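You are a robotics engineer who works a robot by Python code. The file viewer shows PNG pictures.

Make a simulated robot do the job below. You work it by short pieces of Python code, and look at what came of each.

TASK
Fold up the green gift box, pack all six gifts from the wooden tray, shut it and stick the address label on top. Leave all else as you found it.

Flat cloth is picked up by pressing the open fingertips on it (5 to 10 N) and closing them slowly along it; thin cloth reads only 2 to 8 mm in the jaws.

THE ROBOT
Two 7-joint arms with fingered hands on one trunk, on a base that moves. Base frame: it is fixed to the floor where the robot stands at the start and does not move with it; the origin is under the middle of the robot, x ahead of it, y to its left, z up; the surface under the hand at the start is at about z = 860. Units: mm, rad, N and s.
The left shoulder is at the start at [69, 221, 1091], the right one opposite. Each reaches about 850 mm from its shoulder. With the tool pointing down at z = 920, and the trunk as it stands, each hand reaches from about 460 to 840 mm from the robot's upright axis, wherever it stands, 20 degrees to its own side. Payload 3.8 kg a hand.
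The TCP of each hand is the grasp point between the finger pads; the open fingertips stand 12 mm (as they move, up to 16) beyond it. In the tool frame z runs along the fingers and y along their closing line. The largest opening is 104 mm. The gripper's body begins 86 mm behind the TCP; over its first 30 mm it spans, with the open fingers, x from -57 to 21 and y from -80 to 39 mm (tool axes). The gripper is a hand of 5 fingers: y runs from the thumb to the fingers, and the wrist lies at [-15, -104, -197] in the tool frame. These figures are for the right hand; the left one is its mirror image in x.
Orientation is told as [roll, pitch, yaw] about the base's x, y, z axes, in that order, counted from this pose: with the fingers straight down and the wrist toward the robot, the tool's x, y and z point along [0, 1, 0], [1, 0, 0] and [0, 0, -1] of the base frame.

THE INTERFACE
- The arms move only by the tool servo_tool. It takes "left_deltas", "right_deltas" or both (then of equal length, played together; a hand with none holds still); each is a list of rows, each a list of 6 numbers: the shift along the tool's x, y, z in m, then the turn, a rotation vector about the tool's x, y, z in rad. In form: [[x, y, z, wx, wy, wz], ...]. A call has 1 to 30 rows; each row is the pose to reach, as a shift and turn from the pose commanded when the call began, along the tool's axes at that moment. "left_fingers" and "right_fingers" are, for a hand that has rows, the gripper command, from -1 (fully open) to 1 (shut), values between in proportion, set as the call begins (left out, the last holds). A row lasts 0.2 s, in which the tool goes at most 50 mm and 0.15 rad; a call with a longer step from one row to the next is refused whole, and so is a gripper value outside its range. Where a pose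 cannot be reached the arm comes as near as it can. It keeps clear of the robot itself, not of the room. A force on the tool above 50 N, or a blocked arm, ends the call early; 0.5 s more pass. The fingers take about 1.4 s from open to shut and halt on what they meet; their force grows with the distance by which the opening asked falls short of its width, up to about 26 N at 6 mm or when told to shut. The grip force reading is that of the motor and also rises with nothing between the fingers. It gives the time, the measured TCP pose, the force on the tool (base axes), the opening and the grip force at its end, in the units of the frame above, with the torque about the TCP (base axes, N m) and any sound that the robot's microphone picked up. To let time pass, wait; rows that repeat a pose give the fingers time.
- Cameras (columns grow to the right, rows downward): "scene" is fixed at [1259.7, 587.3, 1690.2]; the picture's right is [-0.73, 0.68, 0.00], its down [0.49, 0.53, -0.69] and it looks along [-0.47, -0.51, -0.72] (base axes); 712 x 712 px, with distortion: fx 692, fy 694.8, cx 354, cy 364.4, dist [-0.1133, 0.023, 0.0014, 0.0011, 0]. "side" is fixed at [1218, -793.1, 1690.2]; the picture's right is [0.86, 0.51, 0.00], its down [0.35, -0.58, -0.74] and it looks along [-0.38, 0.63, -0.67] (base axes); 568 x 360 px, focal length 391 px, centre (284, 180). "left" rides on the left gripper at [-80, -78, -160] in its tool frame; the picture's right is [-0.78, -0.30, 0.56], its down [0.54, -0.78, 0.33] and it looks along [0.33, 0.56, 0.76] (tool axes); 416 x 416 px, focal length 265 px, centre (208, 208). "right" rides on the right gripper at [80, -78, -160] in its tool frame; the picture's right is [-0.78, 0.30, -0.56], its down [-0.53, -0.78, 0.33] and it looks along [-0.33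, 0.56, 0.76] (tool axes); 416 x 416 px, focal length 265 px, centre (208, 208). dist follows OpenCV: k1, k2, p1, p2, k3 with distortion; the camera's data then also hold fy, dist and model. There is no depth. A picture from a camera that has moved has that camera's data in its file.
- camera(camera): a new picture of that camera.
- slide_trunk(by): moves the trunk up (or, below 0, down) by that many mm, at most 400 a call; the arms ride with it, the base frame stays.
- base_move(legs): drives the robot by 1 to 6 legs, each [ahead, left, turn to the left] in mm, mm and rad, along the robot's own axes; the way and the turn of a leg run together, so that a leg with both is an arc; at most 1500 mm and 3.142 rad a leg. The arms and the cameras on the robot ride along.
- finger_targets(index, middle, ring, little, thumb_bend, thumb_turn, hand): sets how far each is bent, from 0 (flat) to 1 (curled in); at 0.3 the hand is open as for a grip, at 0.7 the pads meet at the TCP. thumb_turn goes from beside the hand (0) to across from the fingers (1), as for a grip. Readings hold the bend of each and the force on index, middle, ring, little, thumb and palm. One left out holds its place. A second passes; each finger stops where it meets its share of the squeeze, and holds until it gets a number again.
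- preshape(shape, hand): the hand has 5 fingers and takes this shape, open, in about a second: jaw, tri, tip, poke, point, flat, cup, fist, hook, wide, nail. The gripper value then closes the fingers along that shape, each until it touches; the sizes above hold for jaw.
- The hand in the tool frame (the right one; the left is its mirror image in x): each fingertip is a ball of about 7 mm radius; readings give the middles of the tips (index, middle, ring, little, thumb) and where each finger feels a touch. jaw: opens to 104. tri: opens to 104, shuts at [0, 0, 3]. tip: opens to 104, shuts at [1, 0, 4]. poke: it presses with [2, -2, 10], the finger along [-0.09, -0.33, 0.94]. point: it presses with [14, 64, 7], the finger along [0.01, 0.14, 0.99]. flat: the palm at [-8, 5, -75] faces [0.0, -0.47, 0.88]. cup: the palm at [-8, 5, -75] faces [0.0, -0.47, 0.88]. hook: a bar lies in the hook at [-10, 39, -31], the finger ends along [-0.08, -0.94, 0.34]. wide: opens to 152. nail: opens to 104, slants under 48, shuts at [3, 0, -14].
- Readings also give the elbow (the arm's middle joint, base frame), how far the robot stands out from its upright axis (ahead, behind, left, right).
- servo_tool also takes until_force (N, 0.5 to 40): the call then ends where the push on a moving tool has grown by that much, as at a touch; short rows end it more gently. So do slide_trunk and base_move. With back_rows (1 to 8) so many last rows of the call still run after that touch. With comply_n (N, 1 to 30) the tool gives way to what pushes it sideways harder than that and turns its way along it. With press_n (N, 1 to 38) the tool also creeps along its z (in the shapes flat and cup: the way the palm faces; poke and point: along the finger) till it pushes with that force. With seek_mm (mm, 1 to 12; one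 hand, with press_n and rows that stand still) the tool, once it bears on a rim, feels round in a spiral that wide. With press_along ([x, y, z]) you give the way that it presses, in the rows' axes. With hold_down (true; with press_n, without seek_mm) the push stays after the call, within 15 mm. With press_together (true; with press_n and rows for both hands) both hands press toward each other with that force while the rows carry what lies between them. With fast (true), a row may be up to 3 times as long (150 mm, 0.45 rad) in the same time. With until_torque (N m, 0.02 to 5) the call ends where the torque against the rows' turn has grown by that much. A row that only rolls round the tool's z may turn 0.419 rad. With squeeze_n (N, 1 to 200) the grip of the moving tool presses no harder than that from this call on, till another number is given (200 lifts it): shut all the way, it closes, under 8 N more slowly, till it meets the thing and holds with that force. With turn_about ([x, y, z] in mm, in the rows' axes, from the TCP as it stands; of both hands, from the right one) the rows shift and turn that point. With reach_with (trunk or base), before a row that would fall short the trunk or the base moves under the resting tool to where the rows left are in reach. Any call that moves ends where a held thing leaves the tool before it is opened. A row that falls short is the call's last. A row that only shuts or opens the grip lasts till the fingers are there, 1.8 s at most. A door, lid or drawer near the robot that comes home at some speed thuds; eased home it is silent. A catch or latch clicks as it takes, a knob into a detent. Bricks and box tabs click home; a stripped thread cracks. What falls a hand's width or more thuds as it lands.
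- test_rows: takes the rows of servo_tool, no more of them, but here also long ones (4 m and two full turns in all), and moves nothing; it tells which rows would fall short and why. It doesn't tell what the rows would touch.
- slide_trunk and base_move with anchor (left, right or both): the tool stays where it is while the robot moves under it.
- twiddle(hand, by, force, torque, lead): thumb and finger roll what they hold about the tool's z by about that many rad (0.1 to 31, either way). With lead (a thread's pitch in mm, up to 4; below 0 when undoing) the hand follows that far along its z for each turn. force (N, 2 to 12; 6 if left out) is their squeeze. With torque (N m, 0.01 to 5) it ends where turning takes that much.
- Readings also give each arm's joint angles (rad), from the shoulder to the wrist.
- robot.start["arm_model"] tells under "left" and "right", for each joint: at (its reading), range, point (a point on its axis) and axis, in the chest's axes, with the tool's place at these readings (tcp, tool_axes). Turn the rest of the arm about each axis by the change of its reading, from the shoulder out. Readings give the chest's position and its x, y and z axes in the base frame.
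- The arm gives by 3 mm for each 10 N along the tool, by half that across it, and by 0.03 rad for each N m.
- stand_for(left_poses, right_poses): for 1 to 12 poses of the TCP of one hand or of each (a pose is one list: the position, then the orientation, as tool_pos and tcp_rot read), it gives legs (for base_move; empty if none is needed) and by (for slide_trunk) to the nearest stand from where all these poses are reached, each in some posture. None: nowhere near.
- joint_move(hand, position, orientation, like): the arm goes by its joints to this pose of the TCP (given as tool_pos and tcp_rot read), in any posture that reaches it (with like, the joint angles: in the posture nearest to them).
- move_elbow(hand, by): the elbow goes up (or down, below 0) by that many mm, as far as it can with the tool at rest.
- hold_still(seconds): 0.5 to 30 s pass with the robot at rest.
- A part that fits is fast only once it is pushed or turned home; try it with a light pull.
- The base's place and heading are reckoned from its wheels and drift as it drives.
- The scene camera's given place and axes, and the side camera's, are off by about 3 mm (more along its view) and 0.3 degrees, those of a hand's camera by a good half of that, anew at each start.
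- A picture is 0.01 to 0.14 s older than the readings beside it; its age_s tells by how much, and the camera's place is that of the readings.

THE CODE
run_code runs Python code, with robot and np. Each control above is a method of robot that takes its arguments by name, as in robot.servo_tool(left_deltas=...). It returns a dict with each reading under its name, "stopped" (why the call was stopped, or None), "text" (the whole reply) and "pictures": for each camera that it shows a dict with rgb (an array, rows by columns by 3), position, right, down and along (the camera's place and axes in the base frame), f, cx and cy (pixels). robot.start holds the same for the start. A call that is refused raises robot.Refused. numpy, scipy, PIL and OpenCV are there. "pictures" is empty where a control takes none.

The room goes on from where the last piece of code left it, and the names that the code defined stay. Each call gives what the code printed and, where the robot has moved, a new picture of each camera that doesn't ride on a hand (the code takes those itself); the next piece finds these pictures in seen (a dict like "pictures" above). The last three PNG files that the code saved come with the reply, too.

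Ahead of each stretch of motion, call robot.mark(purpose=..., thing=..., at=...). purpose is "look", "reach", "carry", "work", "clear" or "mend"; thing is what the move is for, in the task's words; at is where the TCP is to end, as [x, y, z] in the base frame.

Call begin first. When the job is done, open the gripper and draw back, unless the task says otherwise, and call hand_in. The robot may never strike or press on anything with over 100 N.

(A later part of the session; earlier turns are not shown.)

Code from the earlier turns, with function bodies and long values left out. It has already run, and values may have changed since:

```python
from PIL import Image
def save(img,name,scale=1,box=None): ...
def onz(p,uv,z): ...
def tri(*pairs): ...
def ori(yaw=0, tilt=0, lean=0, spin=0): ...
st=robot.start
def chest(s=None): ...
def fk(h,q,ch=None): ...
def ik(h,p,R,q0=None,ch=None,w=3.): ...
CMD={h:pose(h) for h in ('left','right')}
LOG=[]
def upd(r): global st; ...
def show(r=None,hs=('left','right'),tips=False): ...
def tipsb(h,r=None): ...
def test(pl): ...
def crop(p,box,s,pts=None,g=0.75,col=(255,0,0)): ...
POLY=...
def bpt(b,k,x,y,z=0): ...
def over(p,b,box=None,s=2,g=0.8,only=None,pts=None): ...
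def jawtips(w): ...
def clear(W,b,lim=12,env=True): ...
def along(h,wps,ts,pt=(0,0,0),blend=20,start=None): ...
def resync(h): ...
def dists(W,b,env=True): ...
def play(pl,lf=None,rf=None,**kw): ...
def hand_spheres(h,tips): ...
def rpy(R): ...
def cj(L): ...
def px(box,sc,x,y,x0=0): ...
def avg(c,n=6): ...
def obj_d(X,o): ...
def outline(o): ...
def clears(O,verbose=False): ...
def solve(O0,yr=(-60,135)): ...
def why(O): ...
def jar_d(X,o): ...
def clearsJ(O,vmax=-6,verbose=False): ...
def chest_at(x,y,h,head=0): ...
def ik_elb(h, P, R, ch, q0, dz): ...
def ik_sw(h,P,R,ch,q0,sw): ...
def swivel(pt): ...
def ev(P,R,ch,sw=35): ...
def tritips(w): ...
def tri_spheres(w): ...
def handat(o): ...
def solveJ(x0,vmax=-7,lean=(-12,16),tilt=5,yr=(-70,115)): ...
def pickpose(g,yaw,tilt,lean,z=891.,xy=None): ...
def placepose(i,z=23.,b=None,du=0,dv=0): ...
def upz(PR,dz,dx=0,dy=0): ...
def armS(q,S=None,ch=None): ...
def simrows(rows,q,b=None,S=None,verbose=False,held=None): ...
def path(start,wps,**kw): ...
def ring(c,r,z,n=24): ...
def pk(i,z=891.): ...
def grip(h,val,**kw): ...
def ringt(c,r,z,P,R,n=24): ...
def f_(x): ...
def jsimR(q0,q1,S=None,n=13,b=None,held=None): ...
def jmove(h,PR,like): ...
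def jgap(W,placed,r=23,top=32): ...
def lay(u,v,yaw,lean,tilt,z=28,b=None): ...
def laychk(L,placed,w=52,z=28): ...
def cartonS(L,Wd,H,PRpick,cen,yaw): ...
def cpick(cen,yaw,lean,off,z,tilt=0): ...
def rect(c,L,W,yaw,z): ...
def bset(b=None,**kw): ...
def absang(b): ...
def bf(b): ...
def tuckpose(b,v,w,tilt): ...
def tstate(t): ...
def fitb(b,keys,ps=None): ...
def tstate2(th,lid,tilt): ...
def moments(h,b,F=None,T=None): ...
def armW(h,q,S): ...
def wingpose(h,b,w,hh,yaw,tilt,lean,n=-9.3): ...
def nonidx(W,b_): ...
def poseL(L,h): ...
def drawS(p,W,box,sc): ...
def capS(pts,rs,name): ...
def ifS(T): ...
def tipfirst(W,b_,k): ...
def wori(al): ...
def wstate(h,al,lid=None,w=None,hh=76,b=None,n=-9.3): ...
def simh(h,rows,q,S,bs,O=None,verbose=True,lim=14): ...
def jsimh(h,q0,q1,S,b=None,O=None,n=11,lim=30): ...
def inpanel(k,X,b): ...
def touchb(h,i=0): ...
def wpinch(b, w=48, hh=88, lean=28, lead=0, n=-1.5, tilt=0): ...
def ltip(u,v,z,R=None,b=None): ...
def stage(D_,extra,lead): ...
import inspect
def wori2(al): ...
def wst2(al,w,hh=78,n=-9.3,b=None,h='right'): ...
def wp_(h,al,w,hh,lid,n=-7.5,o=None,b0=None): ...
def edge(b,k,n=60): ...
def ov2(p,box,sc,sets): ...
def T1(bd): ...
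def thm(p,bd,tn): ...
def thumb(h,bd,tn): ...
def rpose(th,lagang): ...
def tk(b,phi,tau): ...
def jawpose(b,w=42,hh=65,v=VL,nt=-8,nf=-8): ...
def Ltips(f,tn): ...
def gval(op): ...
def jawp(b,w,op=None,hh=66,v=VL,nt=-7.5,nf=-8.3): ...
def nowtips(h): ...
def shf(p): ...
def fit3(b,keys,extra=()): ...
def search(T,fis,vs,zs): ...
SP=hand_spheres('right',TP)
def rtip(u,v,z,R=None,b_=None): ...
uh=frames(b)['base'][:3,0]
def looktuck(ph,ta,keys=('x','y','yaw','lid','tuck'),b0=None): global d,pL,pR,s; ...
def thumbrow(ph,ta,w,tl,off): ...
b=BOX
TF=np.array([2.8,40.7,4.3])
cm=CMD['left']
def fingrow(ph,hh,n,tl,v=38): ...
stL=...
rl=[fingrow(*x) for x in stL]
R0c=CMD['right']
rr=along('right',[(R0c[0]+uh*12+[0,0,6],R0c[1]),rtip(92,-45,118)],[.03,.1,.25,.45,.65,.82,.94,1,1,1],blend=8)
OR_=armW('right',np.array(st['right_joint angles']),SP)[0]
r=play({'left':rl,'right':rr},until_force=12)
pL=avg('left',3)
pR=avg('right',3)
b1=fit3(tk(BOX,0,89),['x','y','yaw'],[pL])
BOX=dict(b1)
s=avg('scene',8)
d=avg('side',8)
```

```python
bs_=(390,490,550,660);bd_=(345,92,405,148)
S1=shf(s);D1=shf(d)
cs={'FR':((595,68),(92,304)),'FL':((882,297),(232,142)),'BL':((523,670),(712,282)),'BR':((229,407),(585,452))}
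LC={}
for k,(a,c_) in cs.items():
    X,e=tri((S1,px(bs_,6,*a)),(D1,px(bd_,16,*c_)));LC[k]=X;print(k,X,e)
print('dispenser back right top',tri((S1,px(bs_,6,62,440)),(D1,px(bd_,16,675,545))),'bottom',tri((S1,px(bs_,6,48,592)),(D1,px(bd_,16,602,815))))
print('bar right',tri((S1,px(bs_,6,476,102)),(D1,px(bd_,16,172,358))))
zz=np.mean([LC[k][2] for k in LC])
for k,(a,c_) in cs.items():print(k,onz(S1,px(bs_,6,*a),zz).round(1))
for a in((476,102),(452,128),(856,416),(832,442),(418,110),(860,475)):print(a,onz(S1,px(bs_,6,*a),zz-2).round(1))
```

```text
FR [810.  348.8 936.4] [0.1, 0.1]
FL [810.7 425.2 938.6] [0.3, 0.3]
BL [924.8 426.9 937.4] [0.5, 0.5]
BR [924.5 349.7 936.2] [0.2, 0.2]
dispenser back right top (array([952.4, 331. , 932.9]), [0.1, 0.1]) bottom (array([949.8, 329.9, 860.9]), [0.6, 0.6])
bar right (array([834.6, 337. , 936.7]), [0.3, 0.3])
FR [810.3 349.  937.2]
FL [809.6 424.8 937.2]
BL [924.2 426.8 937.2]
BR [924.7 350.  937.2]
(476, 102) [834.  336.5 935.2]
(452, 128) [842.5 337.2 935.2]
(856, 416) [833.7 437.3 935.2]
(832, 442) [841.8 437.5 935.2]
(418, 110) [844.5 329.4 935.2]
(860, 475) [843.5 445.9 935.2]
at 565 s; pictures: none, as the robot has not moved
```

```python
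BOX=tk(BOX,0,89);b=BOX
qL=np.array(st['left_joint angles']);qR=np.array(st['right_joint angles'])
SJo=hand_spheres('left',jawtips(26));SJc=hand_spheres('left',jawtips(0))
def dispd(W):
    o=[]
    for lo,hi in(([844,329,860],[953,446,936]),([834,336,930],[844,438,937])):
        lo=np.array(lo);hi=np.array(hi);o.append((np.linalg.norm(np.maximum(np.maximum(lo-W[:,:3],W[:,:3]-hi),0),axis=1)-W[:,3]).min())
    return np.round(o)
L0=CMD['left']
for tl in(55,62):
    RG=ori(0.5,tl,0);PGL=np.array([822,384,937.])
    wp=[upz(L0,30),(np.array([745,60,995.]),ori(-4,14,0)),(np.array([765,340,965.]),ori(0,tl-6,0)),(PGL+[-42,0,0],RG),(PGL,RG)]
    rl=path(L0,wp,v=42,w=.12,blend=35);print('tilt',tl,len(rl));q=qL
    for i,PR in enumerate(rl):
        q,e,a,m=ik('left',*PR,q);W,pt=armW('left',q,SJo)
        if i%2==1 or i==len(rl)-1:print(i,PR[0].round(),round(e,1),round(m,2),q.round(2),'elb',pt[3].round(),'wr',pt[5].round(),'table',round(dists(W,b)['table'].min()),dispd(W),clear(W,b,12,env=False))
    test({'left':rl})
qG=q
for tl,zz in((62,986),(68,974),(72,968)):
    PR=(bpt(b,'base',-48,-20,zz-863),ori(b['yaw'],tl,0));q,e,a,m=ik('left',*PR,qG);W,pt=armW('left',q,SJc);D=dists(W,b)
    print(tl,PR[0].round(),round(e,1),round(m,2),q.round(2),'elb',pt[3].round(),'wr',pt[5].round(),'table',round(D['table'].min()),'easel',round(D['easel'].min()),clear(W,b,15,env=False))
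```

```text
tilt 55 14
1 [747. -24. 975.] 0.0 0.36 [ 1.31  0.86 -1.98  2.12  0.26 -1.09  1.66] elb [ 552.  291. 1304.] wr [ 627.    4. 1162.] table 103 [319. 324.] 
3 [746.  56. 992.] 0.0 0.25 [ 1.3   1.16 -2.03  2.24 -0.03 -0.98  1.72] elb [ 482.  345. 1319.] wr [ 599.   82. 1159.] table 117 [248. 252.] 
5 [751. 139. 987.] 0.0 0.3 [ 1.21  1.38 -2.07  2.18 -0.47 -0.82  1.96] elb [ 421.  370. 1328.] wr [ 576.  162. 1125.] table 108 [175. 177.] 
7 [756. 221. 978.] 0.0 0.43 [ 1.14  1.47 -2.1   2.   -0.98 -0.79  2.4 ] elb [ 394.  376. 1333.] wr [ 560.  241. 1083.] table 96 [112. 110.] 
9 [762. 303. 969.] 0.0 0.14 [ 1.07  1.44 -2.15  1.71 -1.32 -0.96  2.83] elb [ 399.  374. 1324.] wr [ 550.  320. 1037.] table 85 [73. 66.] 
11 [784. 375. 943.] 6.9 0.0 [ 0.18  1.26 -1.16  1.35 -1.57 -0.99  2.97] elb [ 383.  357. 1258.] wr [562. 367. 982.] table 59 [44. 35.] 
13 [822. 384. 937.] 9.9 0.0 [ 0.31  1.17 -1.2   1.22 -1.57 -0.93  2.97] elb [ 403.  346. 1240.] wr [599. 367. 976.] table 55 [14. 11.] 
14 rows: every row is in reach
left fingertips at the last pose, as now bent (base frame): [[850.0, 378.0, 968.0], [849.0, 395.0, 967.0], [847.0, 411.0, 971.0], [837.0, 426.0, 978.0], [801.0, 383.0, 901.0]]
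tilt 62 14
1 [747. -24. 975.] 0.0 0.36 [ 1.31  0.86 -1.98  2.12  0.26 -1.09  1.66] elb [ 552.  291. 1304.] wr [ 627.    4. 1162.] table 103 [319. 324.] 
3 [746.  56. 992.] 0.0 0.24 [ 1.3   1.16 -2.03  2.24 -0.04 -0.99  1.72] elb [ 482.  345. 1318.] wr [ 598.   82. 1158.] table 117 [248. 252.] 
5 [751. 139. 987.] 0.0 0.31 [ 1.2   1.38 -2.07  2.17 -0.54 -0.84  2.01] elb [ 422.  369. 1326.] wr [ 572.  162. 1119.] table 107 [176. 177.] 
7 [756. 221. 978.] 0.0 0.42 [ 1.11  1.44 -2.12  1.97 -1.07 -0.89  2.48] elb [ 399.  374. 1328.] wr [ 553.  241. 1069.] table 95 [114. 111.] 
9 [762. 303. 969.] 0.0 0.09 [ 1.02  1.37 -2.17  1.64 -1.35 -1.13  2.88] elb [ 412.  369. 1312.] wr [ 544.  320. 1014.] table 84 [75. 68.] 
11 [784. 375. 943.] 9.7 0.0 [ 0.24  1.19 -1.25  1.27 -1.57 -1.14  2.97] elb [ 391.  349. 1242.] wr [559. 361. 959.] table 56 [47. 38.] 
13 [822. 384. 937.] 13.3 0.0 [ 0.34  1.11 -1.27  1.14 -1.57 -1.08  2.97] elb [ 410.  337. 1225.] wr [596. 360. 955.] table 52 [18. 15.] 
14 rows: every row is in reach
left fingertips at the last pose, as now bent (base frame): [[846.0, 378.0, 971.0], [845.0, 395.0, 970.0], [843.0, 411.0, 974.0], [832.0, 426.0, 980.0], [806.0, 383.0, 898.0]]
62 [ 760. -118.  986.] 0.0 0.76 [ 0.27  0.5  -1.34  1.68 -1.48 -1.21  1.96] elb [ 428.  203. 1110.] wr [539. -82. 986.] table 84 easel 45 
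68 [ 760. -118.  974.] 0.0 0.71 [ 0.25  0.44 -1.34  1.53 -1.64 -1.26  2.1 ] elb [ 424.  187. 1103.] wr [540. -82. 951.] table 49 easel 41 
72 [ 760. -118.  968.] 0.0 0.66 [ 0.25  0.4  -1.34  1.42 -1.73 -1.32  2.18] elb [ 425.  175. 1099.] wr [542. -82. 930.] table 27 easel 41 thumb-lid:9 thumb-tuck:11 thumb-front:12
at 565 s; pictures: scene, side
```

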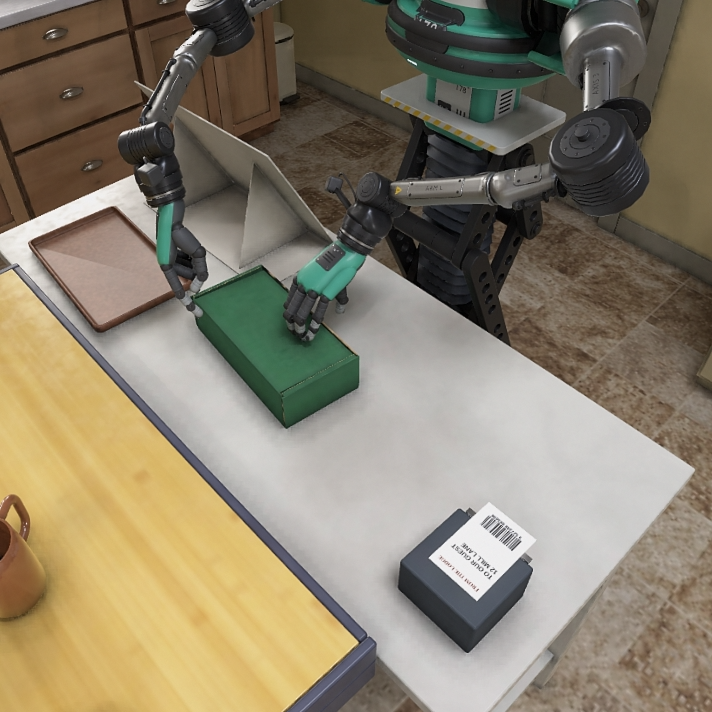

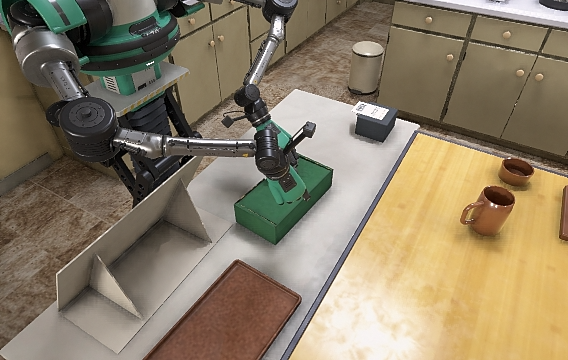

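```python
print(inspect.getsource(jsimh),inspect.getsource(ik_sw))
RG=ori(0.5,60,0);PGL=np.array([822,384,937.]);PRE=(PGL+[-48,0,6],RG)
q1=ik('left',*upz(L0,38,0,25),qL)[0];print(q1.round(2))
for q0 in([1.0,1.3,-2.0,1.5,1.6,1.1,-.2],[.6,1.1,-1.5,1.3,1.5,1.1,0],[.3,.9,-1.0,1.3,1.4,1.0,0.2]):
    q2,e,a,m=ik('left',*PRE,np.array(q0));print('->',q2.round(2),round(e,1),round(m,2),fk('left',q2)[2][3].round())
    for t in np.linspace(0,1,9):
        q=q1+(q2-q1)*t;P,R,pt=fk('left',q);W=armW('left',q,SJo)[0];D=dists(W,b)
        print('   ',P.round(),np.degrees(rpy(R)).round(),'table',round(D['table'].min()),dispd(W),'box',round(min(D[k].min() for k in POLY)))
```

```text
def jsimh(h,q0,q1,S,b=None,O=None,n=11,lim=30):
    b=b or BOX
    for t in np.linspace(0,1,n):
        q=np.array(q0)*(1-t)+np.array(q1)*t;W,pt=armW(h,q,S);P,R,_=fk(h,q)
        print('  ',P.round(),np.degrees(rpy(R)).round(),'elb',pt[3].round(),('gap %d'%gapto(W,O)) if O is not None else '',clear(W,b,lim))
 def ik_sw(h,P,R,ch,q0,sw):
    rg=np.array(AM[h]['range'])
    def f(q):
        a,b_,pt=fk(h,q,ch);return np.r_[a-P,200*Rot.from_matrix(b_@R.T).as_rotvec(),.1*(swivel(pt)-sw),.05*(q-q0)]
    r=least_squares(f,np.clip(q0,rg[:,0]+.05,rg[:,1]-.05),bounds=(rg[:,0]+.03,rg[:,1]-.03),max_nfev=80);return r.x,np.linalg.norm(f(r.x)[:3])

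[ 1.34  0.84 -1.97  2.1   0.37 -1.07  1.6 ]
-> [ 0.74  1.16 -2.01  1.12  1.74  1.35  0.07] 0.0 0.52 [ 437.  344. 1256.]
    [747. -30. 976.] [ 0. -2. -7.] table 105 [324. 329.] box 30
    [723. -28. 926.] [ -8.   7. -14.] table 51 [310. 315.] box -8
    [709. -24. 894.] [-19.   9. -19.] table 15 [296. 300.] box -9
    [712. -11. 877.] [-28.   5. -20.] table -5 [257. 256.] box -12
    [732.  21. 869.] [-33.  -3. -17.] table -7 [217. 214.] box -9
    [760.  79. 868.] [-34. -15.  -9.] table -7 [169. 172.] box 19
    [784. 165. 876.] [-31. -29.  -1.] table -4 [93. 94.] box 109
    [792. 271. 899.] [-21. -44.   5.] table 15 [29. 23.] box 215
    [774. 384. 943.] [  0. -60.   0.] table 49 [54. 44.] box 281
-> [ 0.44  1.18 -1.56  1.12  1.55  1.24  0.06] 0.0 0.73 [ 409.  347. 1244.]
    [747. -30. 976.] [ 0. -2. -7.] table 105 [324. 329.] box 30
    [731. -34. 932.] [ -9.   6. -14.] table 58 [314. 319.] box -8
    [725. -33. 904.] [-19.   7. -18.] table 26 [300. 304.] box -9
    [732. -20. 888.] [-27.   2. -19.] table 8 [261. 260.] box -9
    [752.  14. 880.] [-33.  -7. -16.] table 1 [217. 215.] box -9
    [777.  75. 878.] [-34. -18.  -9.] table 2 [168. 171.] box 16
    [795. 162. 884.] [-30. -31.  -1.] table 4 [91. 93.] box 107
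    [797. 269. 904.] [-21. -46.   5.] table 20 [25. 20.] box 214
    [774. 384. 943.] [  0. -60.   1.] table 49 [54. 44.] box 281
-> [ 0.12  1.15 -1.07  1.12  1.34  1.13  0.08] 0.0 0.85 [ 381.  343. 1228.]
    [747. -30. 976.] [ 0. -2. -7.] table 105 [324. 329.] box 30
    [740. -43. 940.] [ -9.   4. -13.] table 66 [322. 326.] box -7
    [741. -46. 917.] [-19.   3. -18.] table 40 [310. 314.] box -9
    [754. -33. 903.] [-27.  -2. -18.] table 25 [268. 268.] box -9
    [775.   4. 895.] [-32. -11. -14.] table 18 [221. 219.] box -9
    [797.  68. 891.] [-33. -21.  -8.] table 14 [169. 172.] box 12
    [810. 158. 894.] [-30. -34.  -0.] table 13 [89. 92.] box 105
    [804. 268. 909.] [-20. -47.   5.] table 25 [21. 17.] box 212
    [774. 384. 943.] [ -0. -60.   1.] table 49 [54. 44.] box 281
at 565 s; pictures: none, as the robot has not moved
```

```python
bp=[]
for L_ in LOG:
    k='robot x, y, heading'
    if k in L_ and (not bp or np.abs(np.array(L_[k],float)-bp[-1][0]).max()>3): bp.append((np.array(L_[k],float),L_['t'],L_['stopped']))
for x in bp:print(x)
c0,C0_=chest()
for dx,dy in((0,0),(0,80),(0,130),(0,180),(0,240)):
  for yaw in(0.5,6):
    ch=(c0+[dx,dy,0],C0_);RG=ori(yaw,60,0);o=[]
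    for P_ in(PGL+[-48,0,6],PGL):
        q,e,a,m=ik('left',P_,RG,np.array([1.0,1.3,-2.0,1.6,-1.3,-1.1,2.6]),ch);o.append((q.round(2).tolist(),round(e,1),fk('left',q,ch)[2][3].round().tolist()))
    print(dx,dy,yaw,o)
r=robot.stand_for(left_poses=[[*map(float,PGL),*map(float,rpy(ori(.5,60,0)))]]);print(r['text'])
```

```text
(array([ 5.4,  0.5, -0. ]), 3.1, None)
(array([ 27.4, 151.9,  -0. ]), 5.2, None)
(array([ 73.3 , 150.9 ,  -0.01]), 83.8, None)
(array([283.5, -64.2,  -0. ]), 374.4, None)
(array([ 341.3, -136.3,   -0. ]), 385.0, "stopped in leg 1: the robot was blocked (the scanner: something stands in the base's way); the commanded pose is now the measured one")
0 0 0.5 [([0.2, 1.22, -1.22, 1.29, -1.57, -1.14, 2.97], np.float64(10.3), [385.0, 353.0, 1247.0]), ([0.33, 1.13, -1.25, 1.17, -1.57, -1.04, 2.97], np.float64(12.3), [408.0, 339.0, 1229.0])]
0 0 6 [([0.1, 1.18, -1.08, 1.27, -1.57, -1.12, 2.97], np.float64(4.8), [378.0, 348.0, 1237.0]), ([0.27, 1.09, -1.15, 1.14, -1.57, -1.03, 2.97], np.float64(6.6), [404.0, 334.0, 1219.0])]
0 80 0.5 [([0.79, 1.16, -2.03, 1.37, -1.35, -1.37, 2.96], np.float64(0.0), [441.0, 425.0, 1260.0]), ([0.41, 1.08, -1.4, 1.23, -1.57, -1.12, 2.97], np.float64(0.7), [421.0, 412.0, 1222.0])]
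0 80 6 [([0.78, 1.15, -2.01, 1.43, -1.24, -1.4, 2.87], np.float64(0.0), [442.0, 424.0, 1258.0]), ([0.77, 1.06, -1.93, 1.28, -1.23, -1.3, 2.9], np.float64(0.0), [460.0, 409.0, 1242.0])]
0 130 0.5 [([0.79, 1.13, -2.02, 1.49, -1.31, -1.39, 2.82], np.float64(0.0), [447.0, 470.0, 1255.0]), ([0.81, 1.03, -1.98, 1.34, -1.28, -1.31, 2.86], np.float64(0.0), [468.0, 455.0, 1242.0])]
0 130 6 [([0.77, 1.11, -1.99, 1.53, -1.21, -1.43, 2.74], np.float64(0.0), [448.0, 468.0, 1250.0]), ([0.79, 1.02, -1.95, 1.38, -1.18, -1.34, 2.77], np.float64(0.0), [468.0, 452.0, 1238.0])]
0 180 0.5 [([0.78, 1.08, -2.0, 1.57, -1.27, -1.42, 2.69], np.float64(0.0), [455.0, 512.0, 1244.0]), ([0.8, 0.99, -1.96, 1.43, -1.23, -1.33, 2.73], np.float64(0.0), [475.0, 496.0, 1233.0])]
0 180 6 [([0.75, 1.05, -1.97, 1.6, -1.18, -1.47, 2.61], np.float64(0.0), [457.0, 508.0, 1238.0]), ([0.78, 0.96, -1.93, 1.45, -1.14, -1.38, 2.65], np.float64(0.0), [476.0, 492.0, 1228.0])]
0 240 0.5 [([0.75, 0.99, -1.97, 1.63, -1.22, -1.46, 2.54], np.float64(0.0), [468.0, 556.0, 1227.0]), ([0.79, 0.91, -1.93, 1.49, -1.18, -1.37, 2.59], np.float64(0.0), [486.0, 541.0, 1219.0])]
0 240 6 [([0.73, 0.95, -1.94, 1.64, -1.14, -1.52, 2.47], np.float64(0.0), [470.0, 550.0, 1219.0]), ([0.76, 0.87, -1.9, 1.5, -1.1, -1.43, 2.51], np.float64(0.0), [488.0, 534.0, 1212.0])]
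legs: []
by: -200.0
at 565 s; pictures: scene, side
```

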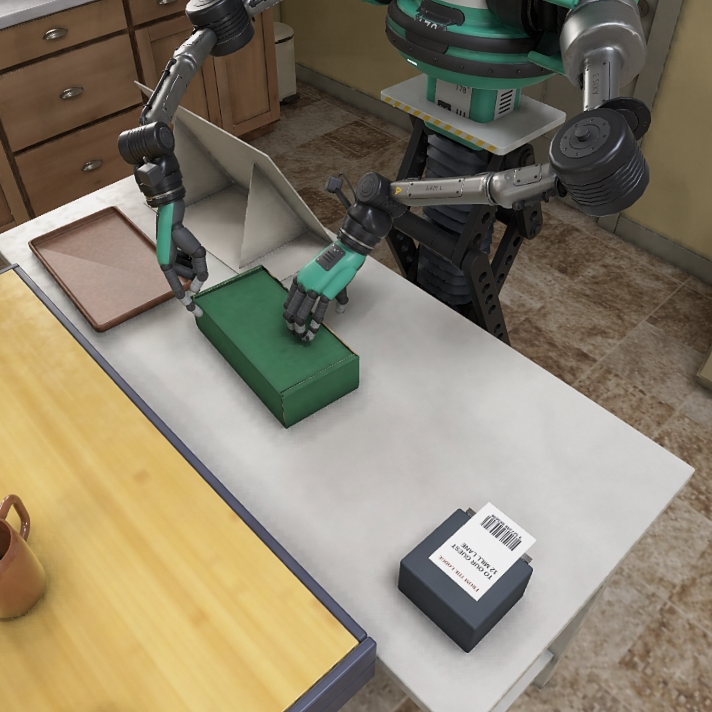

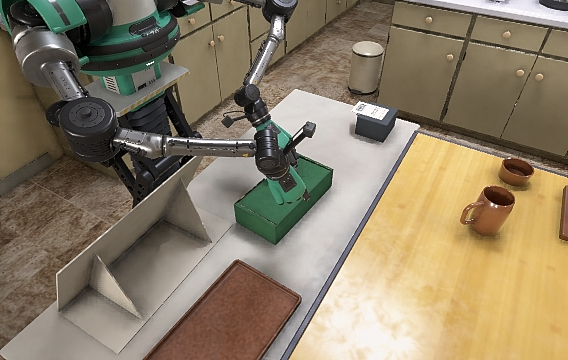

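```python
L0=CMD['left']
rl=path(L0,[upz(L0,20),(L0[0]+[0,22,46],ori(-5,8,0))],v=22,w=.1,blend=10)
robot.mark(purpose='clear',thing='green gift box: lid',at=[float(x) for x in rl[-1][0]])
r=play({'left':rl});show(r)
s=avg('scene',4);d=avg('side',4);pL=avg('left',3);pR=avg('right',3)
b1=fit3(tk(BOX,0,89),['x','y','yaw'],[pL])
Image.fromarray(crop(pL,(0,0,416,416),2.3)).save('c.png')
Image.fromarray(crop(d,(225,140,345,255),8)).save('b.png')
Image.fromarray(crop(s,(180,240,380,440),5)).save('a.png')
```

```text
t 566.0 stopped None | sound []
  left pos [747.2, -33.0, 985.1] rot [-0.003, -0.141, -0.09] F [-0.1, 0.5, -0.1] w 69.6 ff [0.0, 0.0, 0.0, 0.0, 0.1, 0.0] q [ 1.31  0.84 -1.98  2.15  0.21 -1.15  1.71] elb [ 556.  286. 1303.]
  right pos [851.5, -159.9, 1016.7] rot [0.542, 0.754, -0.131] F [0.1, 0.1, 0.0] w 0.0 ff [0.1, 0.0, 0.0, 0.1, 0.1, 0.1] q [ 1.18  0.48 -1.41  1.18  1.6  -1.13  1.08] elb [ 604. -465. 1268.]
{'x': 810.8, 'y': -100.8, 'yaw': -5.2} 1723
at 566 s; pictures: scene, side, c.png, b.png, a.png
```

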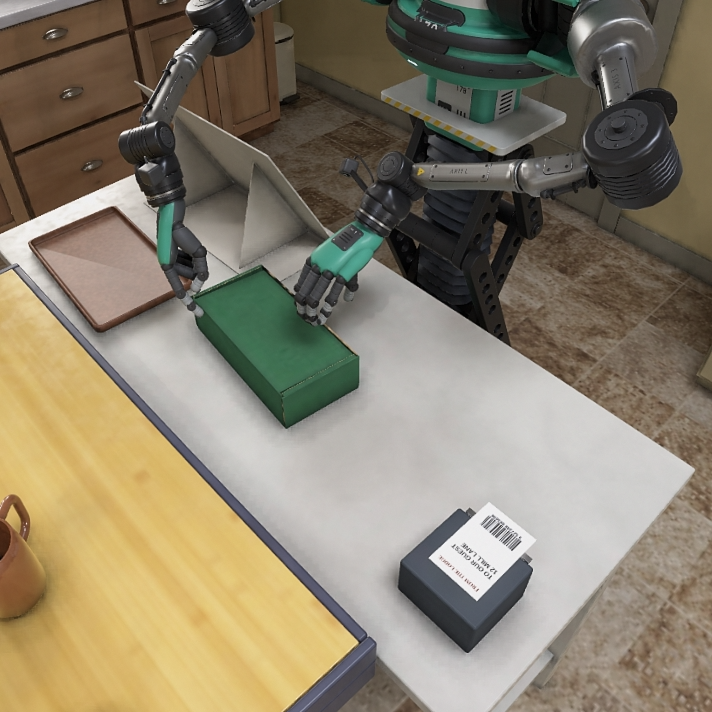

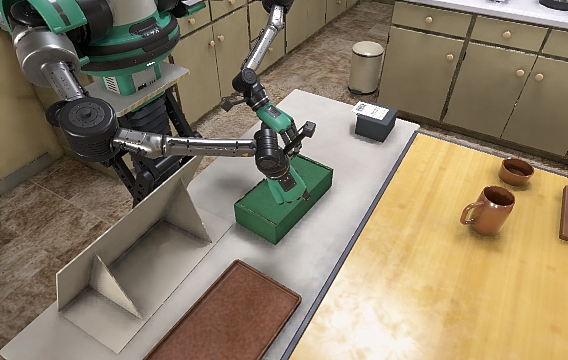

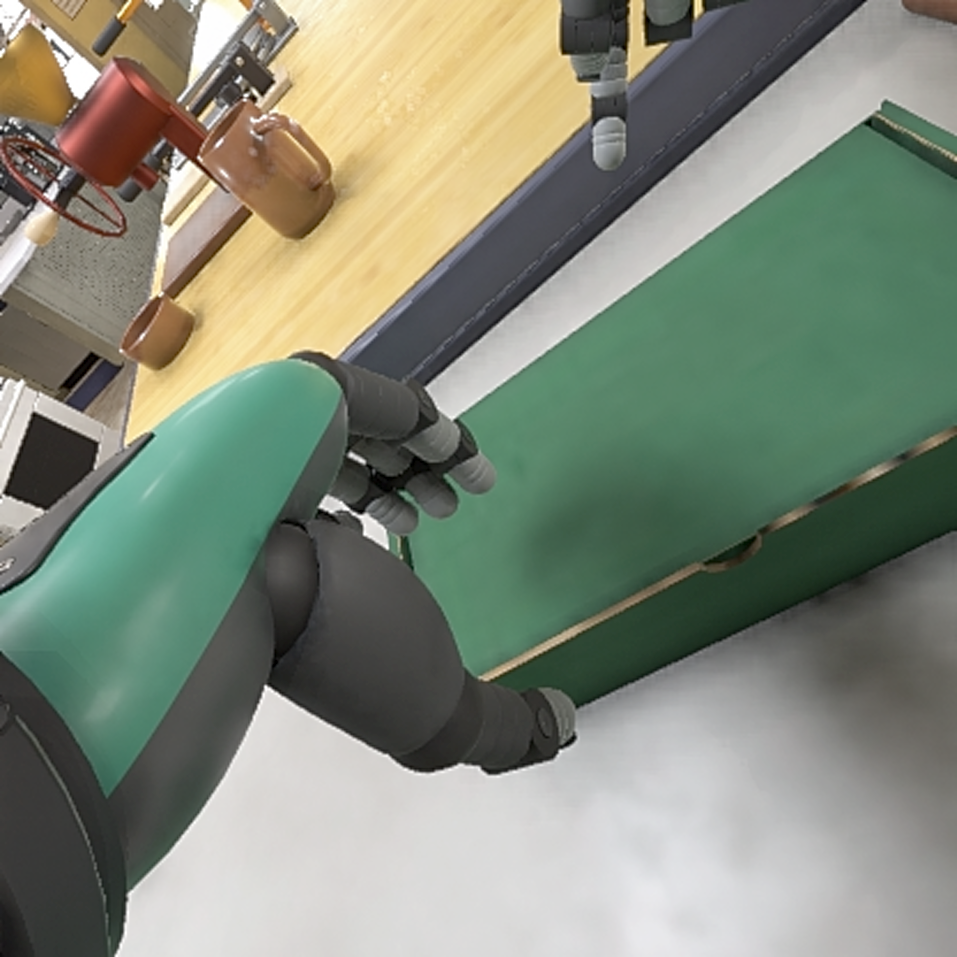

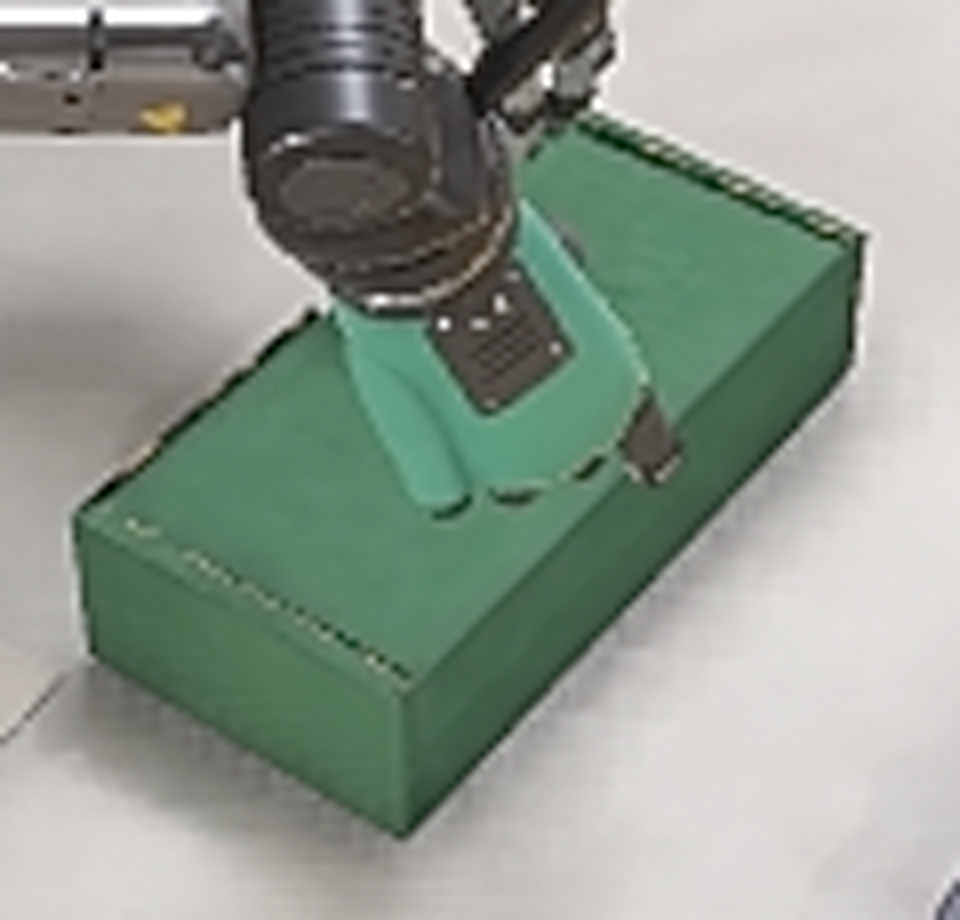

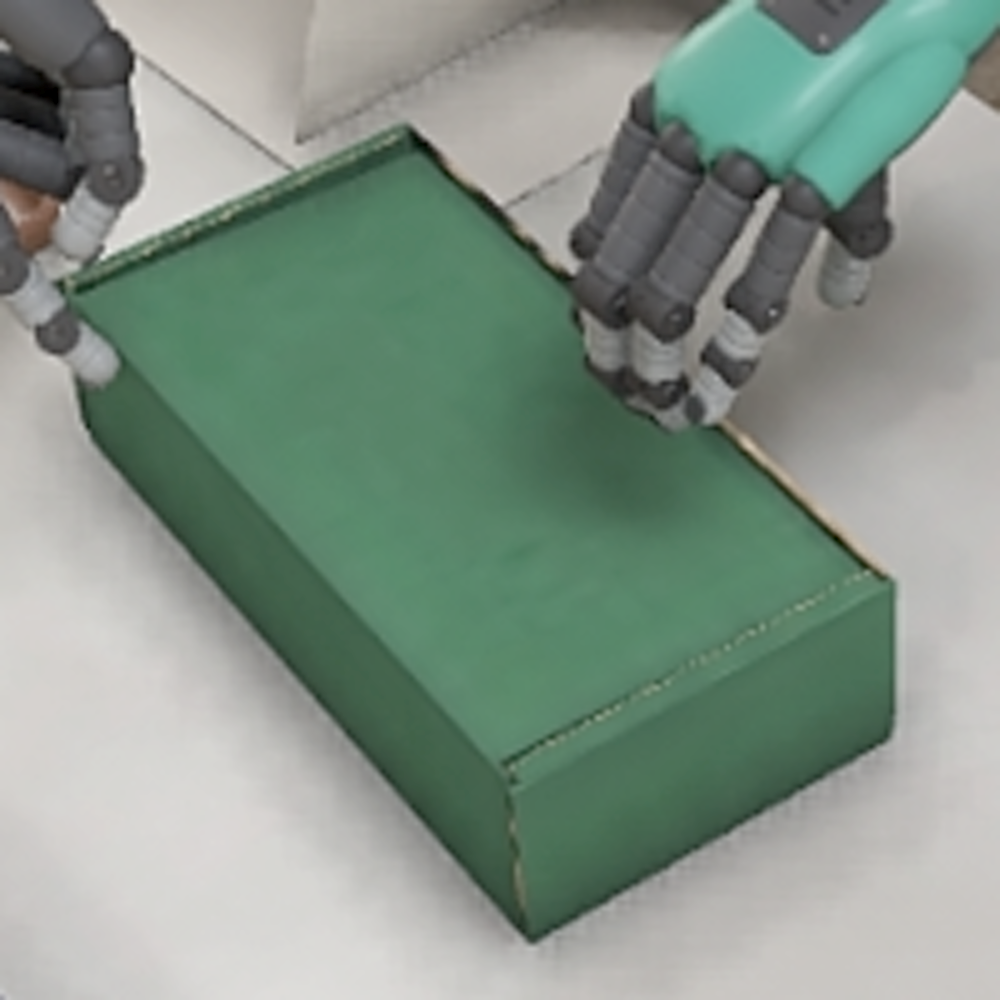

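```python
BOX=dict(b1)
robot.mark(purpose='reach',thing='address label',at=[722,157,985])
r=upd(robot.base_move(legs=[[-25,190,0]],anchor='right'));show(r);print(r['robot x, y, heading'],r['chest position'])
print(resync('left'),resync('right'))
s=avg('scene',4);d=avg('side',4);pL=avg('left',3);pR=avg('right',3)
Image.fromarray(crop(pL,(0,0,416,416),2.3,pts=np.array(list(LC.values())))).save('c.png')
Image.fromarray(over(pR,BOX,s=2.3,only=['lid','sl','sr','back'])).save('b.png')
```

```text
t 570.6 stopped None | sound []
  left pos [723.3, 157.8, 985.1] rot [0.003, -0.141, -0.09] F [0.6, -0.5, -0.2] w 69.6 ff [0.1, 0.0, 0.0, 0.0, 0.0, 0.0] q [ 1.31  0.84 -1.98  2.15  0.21 -1.15  1.71] elb [ 531.  478. 1299.]
  right pos [851.4, -159.6, 1017.1] rot [0.544, 0.754, -0.131] F [1.0, -0.1, -0.5] w 0.0 ff [0.0, 0.0, 0.0, 0.0, 0.1, 0.0] q [ 1.15  0.69 -1.3   0.94  1.74 -1.27  0.62] elb [ 550. -328. 1274.]
[311.2, 59.3, 0.005] [284.5, 57.3, 1367.7]
[-0.9  0.2 -0.9] [ 0.5 -0.5  1. ]
at 571 s; pictures: scene, side, c.png, b.png
```

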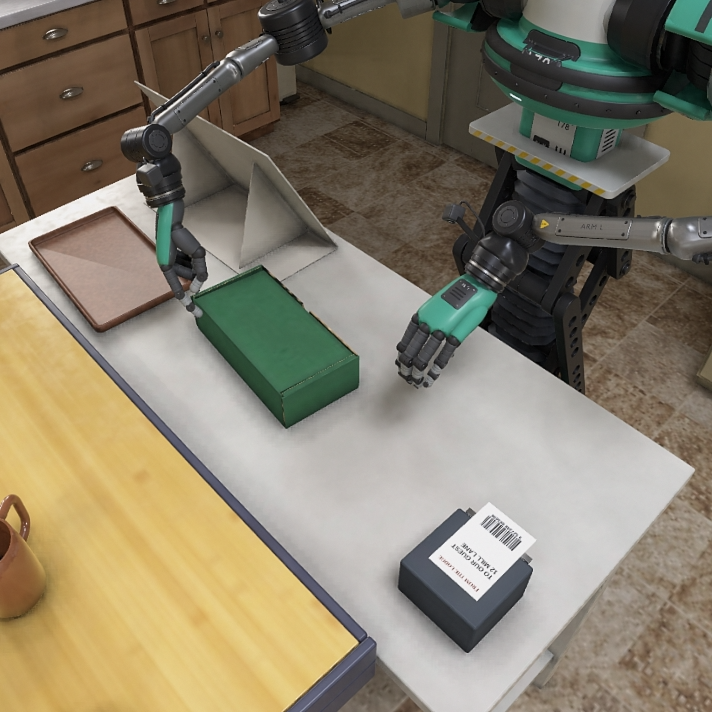

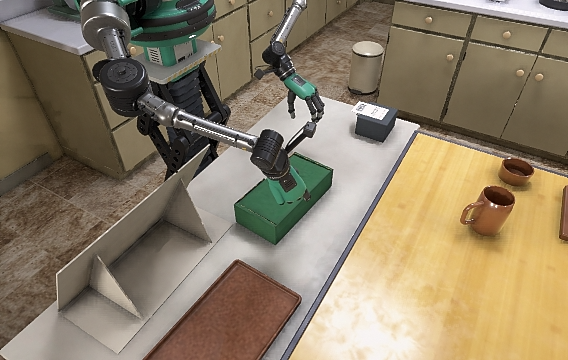

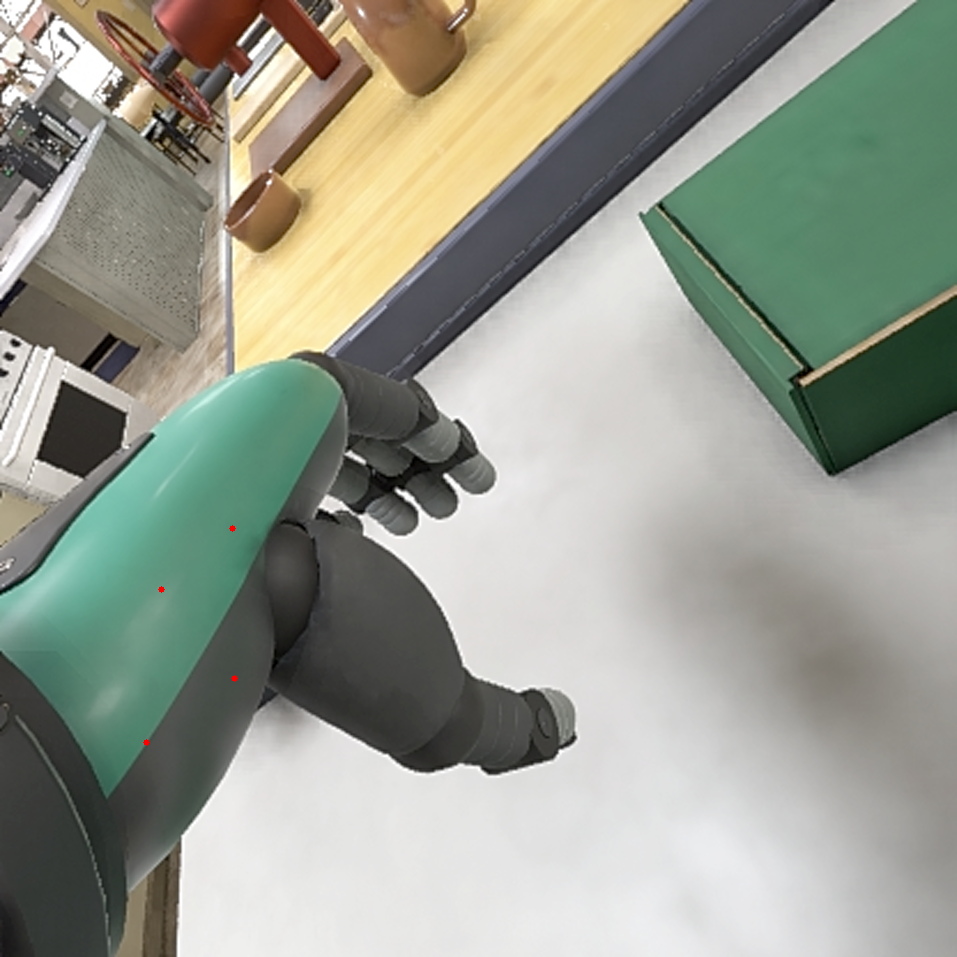

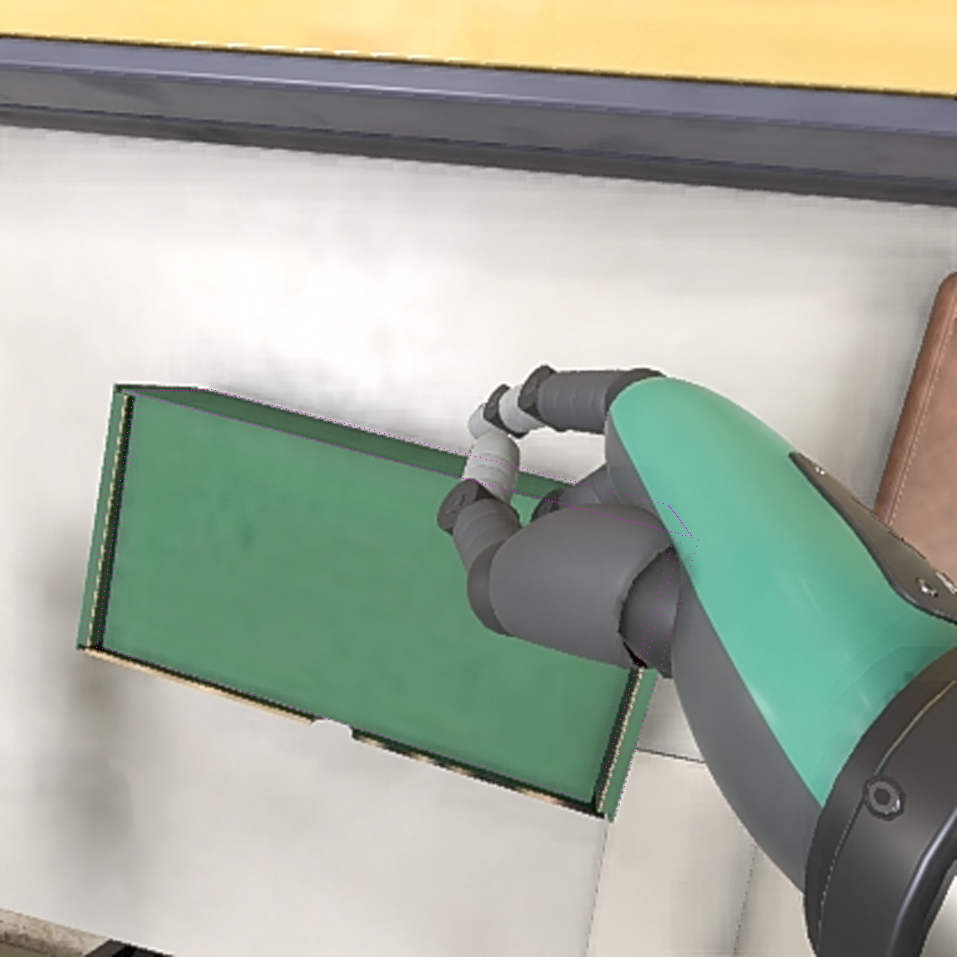

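```python
b=BOX;L0=CMD['left'];qL=np.array(st['left_joint angles'])
RG=ori(0.5,60,0);PGL=np.array([822,385,937.]);PRE=(PGL+[-46,0,1],RG)
rl=path(L0,[(np.array([752,320,960.]),ori(-1,46,0)),PRE],v=40,w=.12,blend=35);q=qL
for i,PR in enumerate(rl+[(PGL,RG)]):
    q,e,a,m=ik('left',*PR,q);W,pt=armW('left',q,SJo)
    print(i,PR[0].round(),round(e,1),round(m,2),q.round(2),'elb',pt[3].round(),'wr',pt[5].round(),'table',round(dists(W,b)['table'].min()),dispd(W))
test({'left':rl+[(PGL,RG)]});
```

```text
0 [725. 170. 982.] 0.0 0.33 [ 1.29  0.87 -1.99  2.16  0.11 -1.15  1.74] elb [ 521.  485. 1299.] wr [ 586.  196. 1156.] table 108 [157. 157.]
1 [729. 193. 979.] 0.0 0.32 [ 1.26  0.94 -2.02  2.16 -0.07 -1.13  1.81] elb [ 504.  499. 1296.] wr [ 575.  218. 1139.] table 103 [140. 139.]
2 [734. 219. 975.] 0.0 0.33 [ 1.21  1.01 -2.06  2.15 -0.28 -1.12  1.91] elb [ 485.  512. 1292.] wr [ 563.  244. 1117.] table 97 [122. 119.]
3 [738. 246. 971.] 0.0 0.37 [ 1.16  1.06 -2.08  2.12 -0.5  -1.12  2.02] elb [ 469.  521. 1289.] wr [ 553.  270. 1094.] table 91 [105. 102.]
4 [743. 273. 967.] 0.0 0.43 [ 1.12  1.1  -2.11  2.05 -0.69 -1.14  2.16] elb [ 457.  527. 1286.] wr [ 545.  295. 1069.] table 85 [91. 85.]
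5 [748. 300. 963.] 0.0 0.41 [ 1.07  1.11 -2.13  1.97 -0.87 -1.18  2.3 ] elb [ 451.  528. 1281.] wr [ 540.  320. 1042.] table 80 [81. 74.]
6 [755. 327. 957.] 0.0 0.39 [ 1.03  1.09 -2.15  1.85 -1.01 -1.25  2.44] elb [ 450.  526. 1273.] wr [ 540.  345. 1013.] table 72 [72. 63.]
7 [765. 356. 948.] 0.0 0.38 [ 0.97  1.05 -2.15  1.69 -1.1  -1.34  2.58] elb [ 454.  519. 1260.] wr [544. 372. 980.] table 62 [62. 52.]
8 [773. 376. 941.] 0.0 0.3 [ 0.93  1.   -2.15  1.56 -1.15 -1.41  2.67] elb [ 458.  511. 1248.] wr [550. 390. 956.] table 53 [54. 44.]
9 [776. 385. 938.] 0.0 0.26 [ 0.91  0.98 -2.15  1.5  -1.16 -1.44  2.71] elb [ 459.  507. 1243.] wr [553. 398. 946.] table 44 [50. 41.]
10 [822. 385. 937.] 0.0 0.22 [ 0.94  0.9  -2.11  1.37 -1.12 -1.35  2.76] elb [ 477.  491. 1236.] wr [599. 398. 945.] table 43 [12.  9.]
11 rows: every row is in reach
left fingertips at the last pose, as now bent (base frame): [[846.0, 379.0, 970.0], [847.0, 396.0, 971.0], [843.0, 412.0, 973.0], [833.0, 427.0, 979.0], [804.0, 384.0, 899.0]]
at 571 s; pictures: scene, side
```

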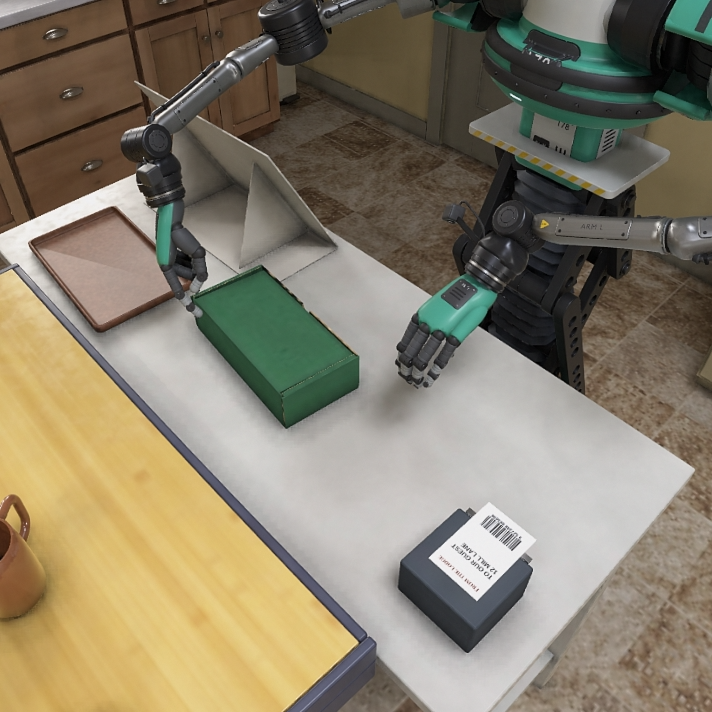

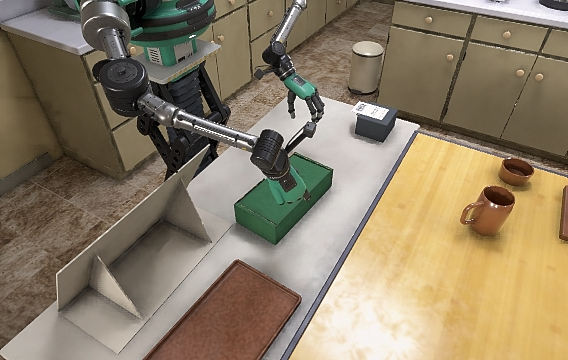

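```python
robot.mark(purpose='reach',thing='address label',at=[float(x) for x in PRE[0]])
r=play({'left':rl},lf=gval(26));show(r,hs=('left',),tips=True);print(st['left_fingertips'])
s=avg('scene',4);pL=avg('left',4)
Image.fromarray(crop(pL,(0,0,416,416),2.3,pts=np.array(list(LC.values())),g=1.2)).save('c.png')
Image.fromarray(crop(shf(s),(400,400,640,660),4,pts=np.vstack([tipsb('left'),list(LC.values())]),g=1)).save('a.png')
```

```text
t 573.1 stopped None | sound []
  left pos [775.9, 385.4, 938.1] rot [-0.006, -1.045, 0.014] F [-0.4, 0.8, -0.3] w 26.0 ff [0.0, 0.1, 0.1, 0.0, 0.0, 0.0] q [ 0.89  0.99 -2.12  1.5  -1.18 -1.43  2.71] elb [ 460.  510. 1241.]
    bend [0.61, 0.6, 0.6, 0.6, 0.6, 1.0] tips(base) [[788.6, 380.0, 952.4], [789.5, 396.5, 953.0], [786.2, 413.2, 955.5], [776.5, 428.0, 963.3], [767.8, 385.0, 919.3]]
[[-5.6, 18.7, 3.8], [10.9, 19.8, 4.3], [27.7, 20.4, 0.3], [42.5, 22.4, -11.9], [-0.3, -20.3, 2.4]]
at 573 s; pictures: scene, side, c.png, a.png
```

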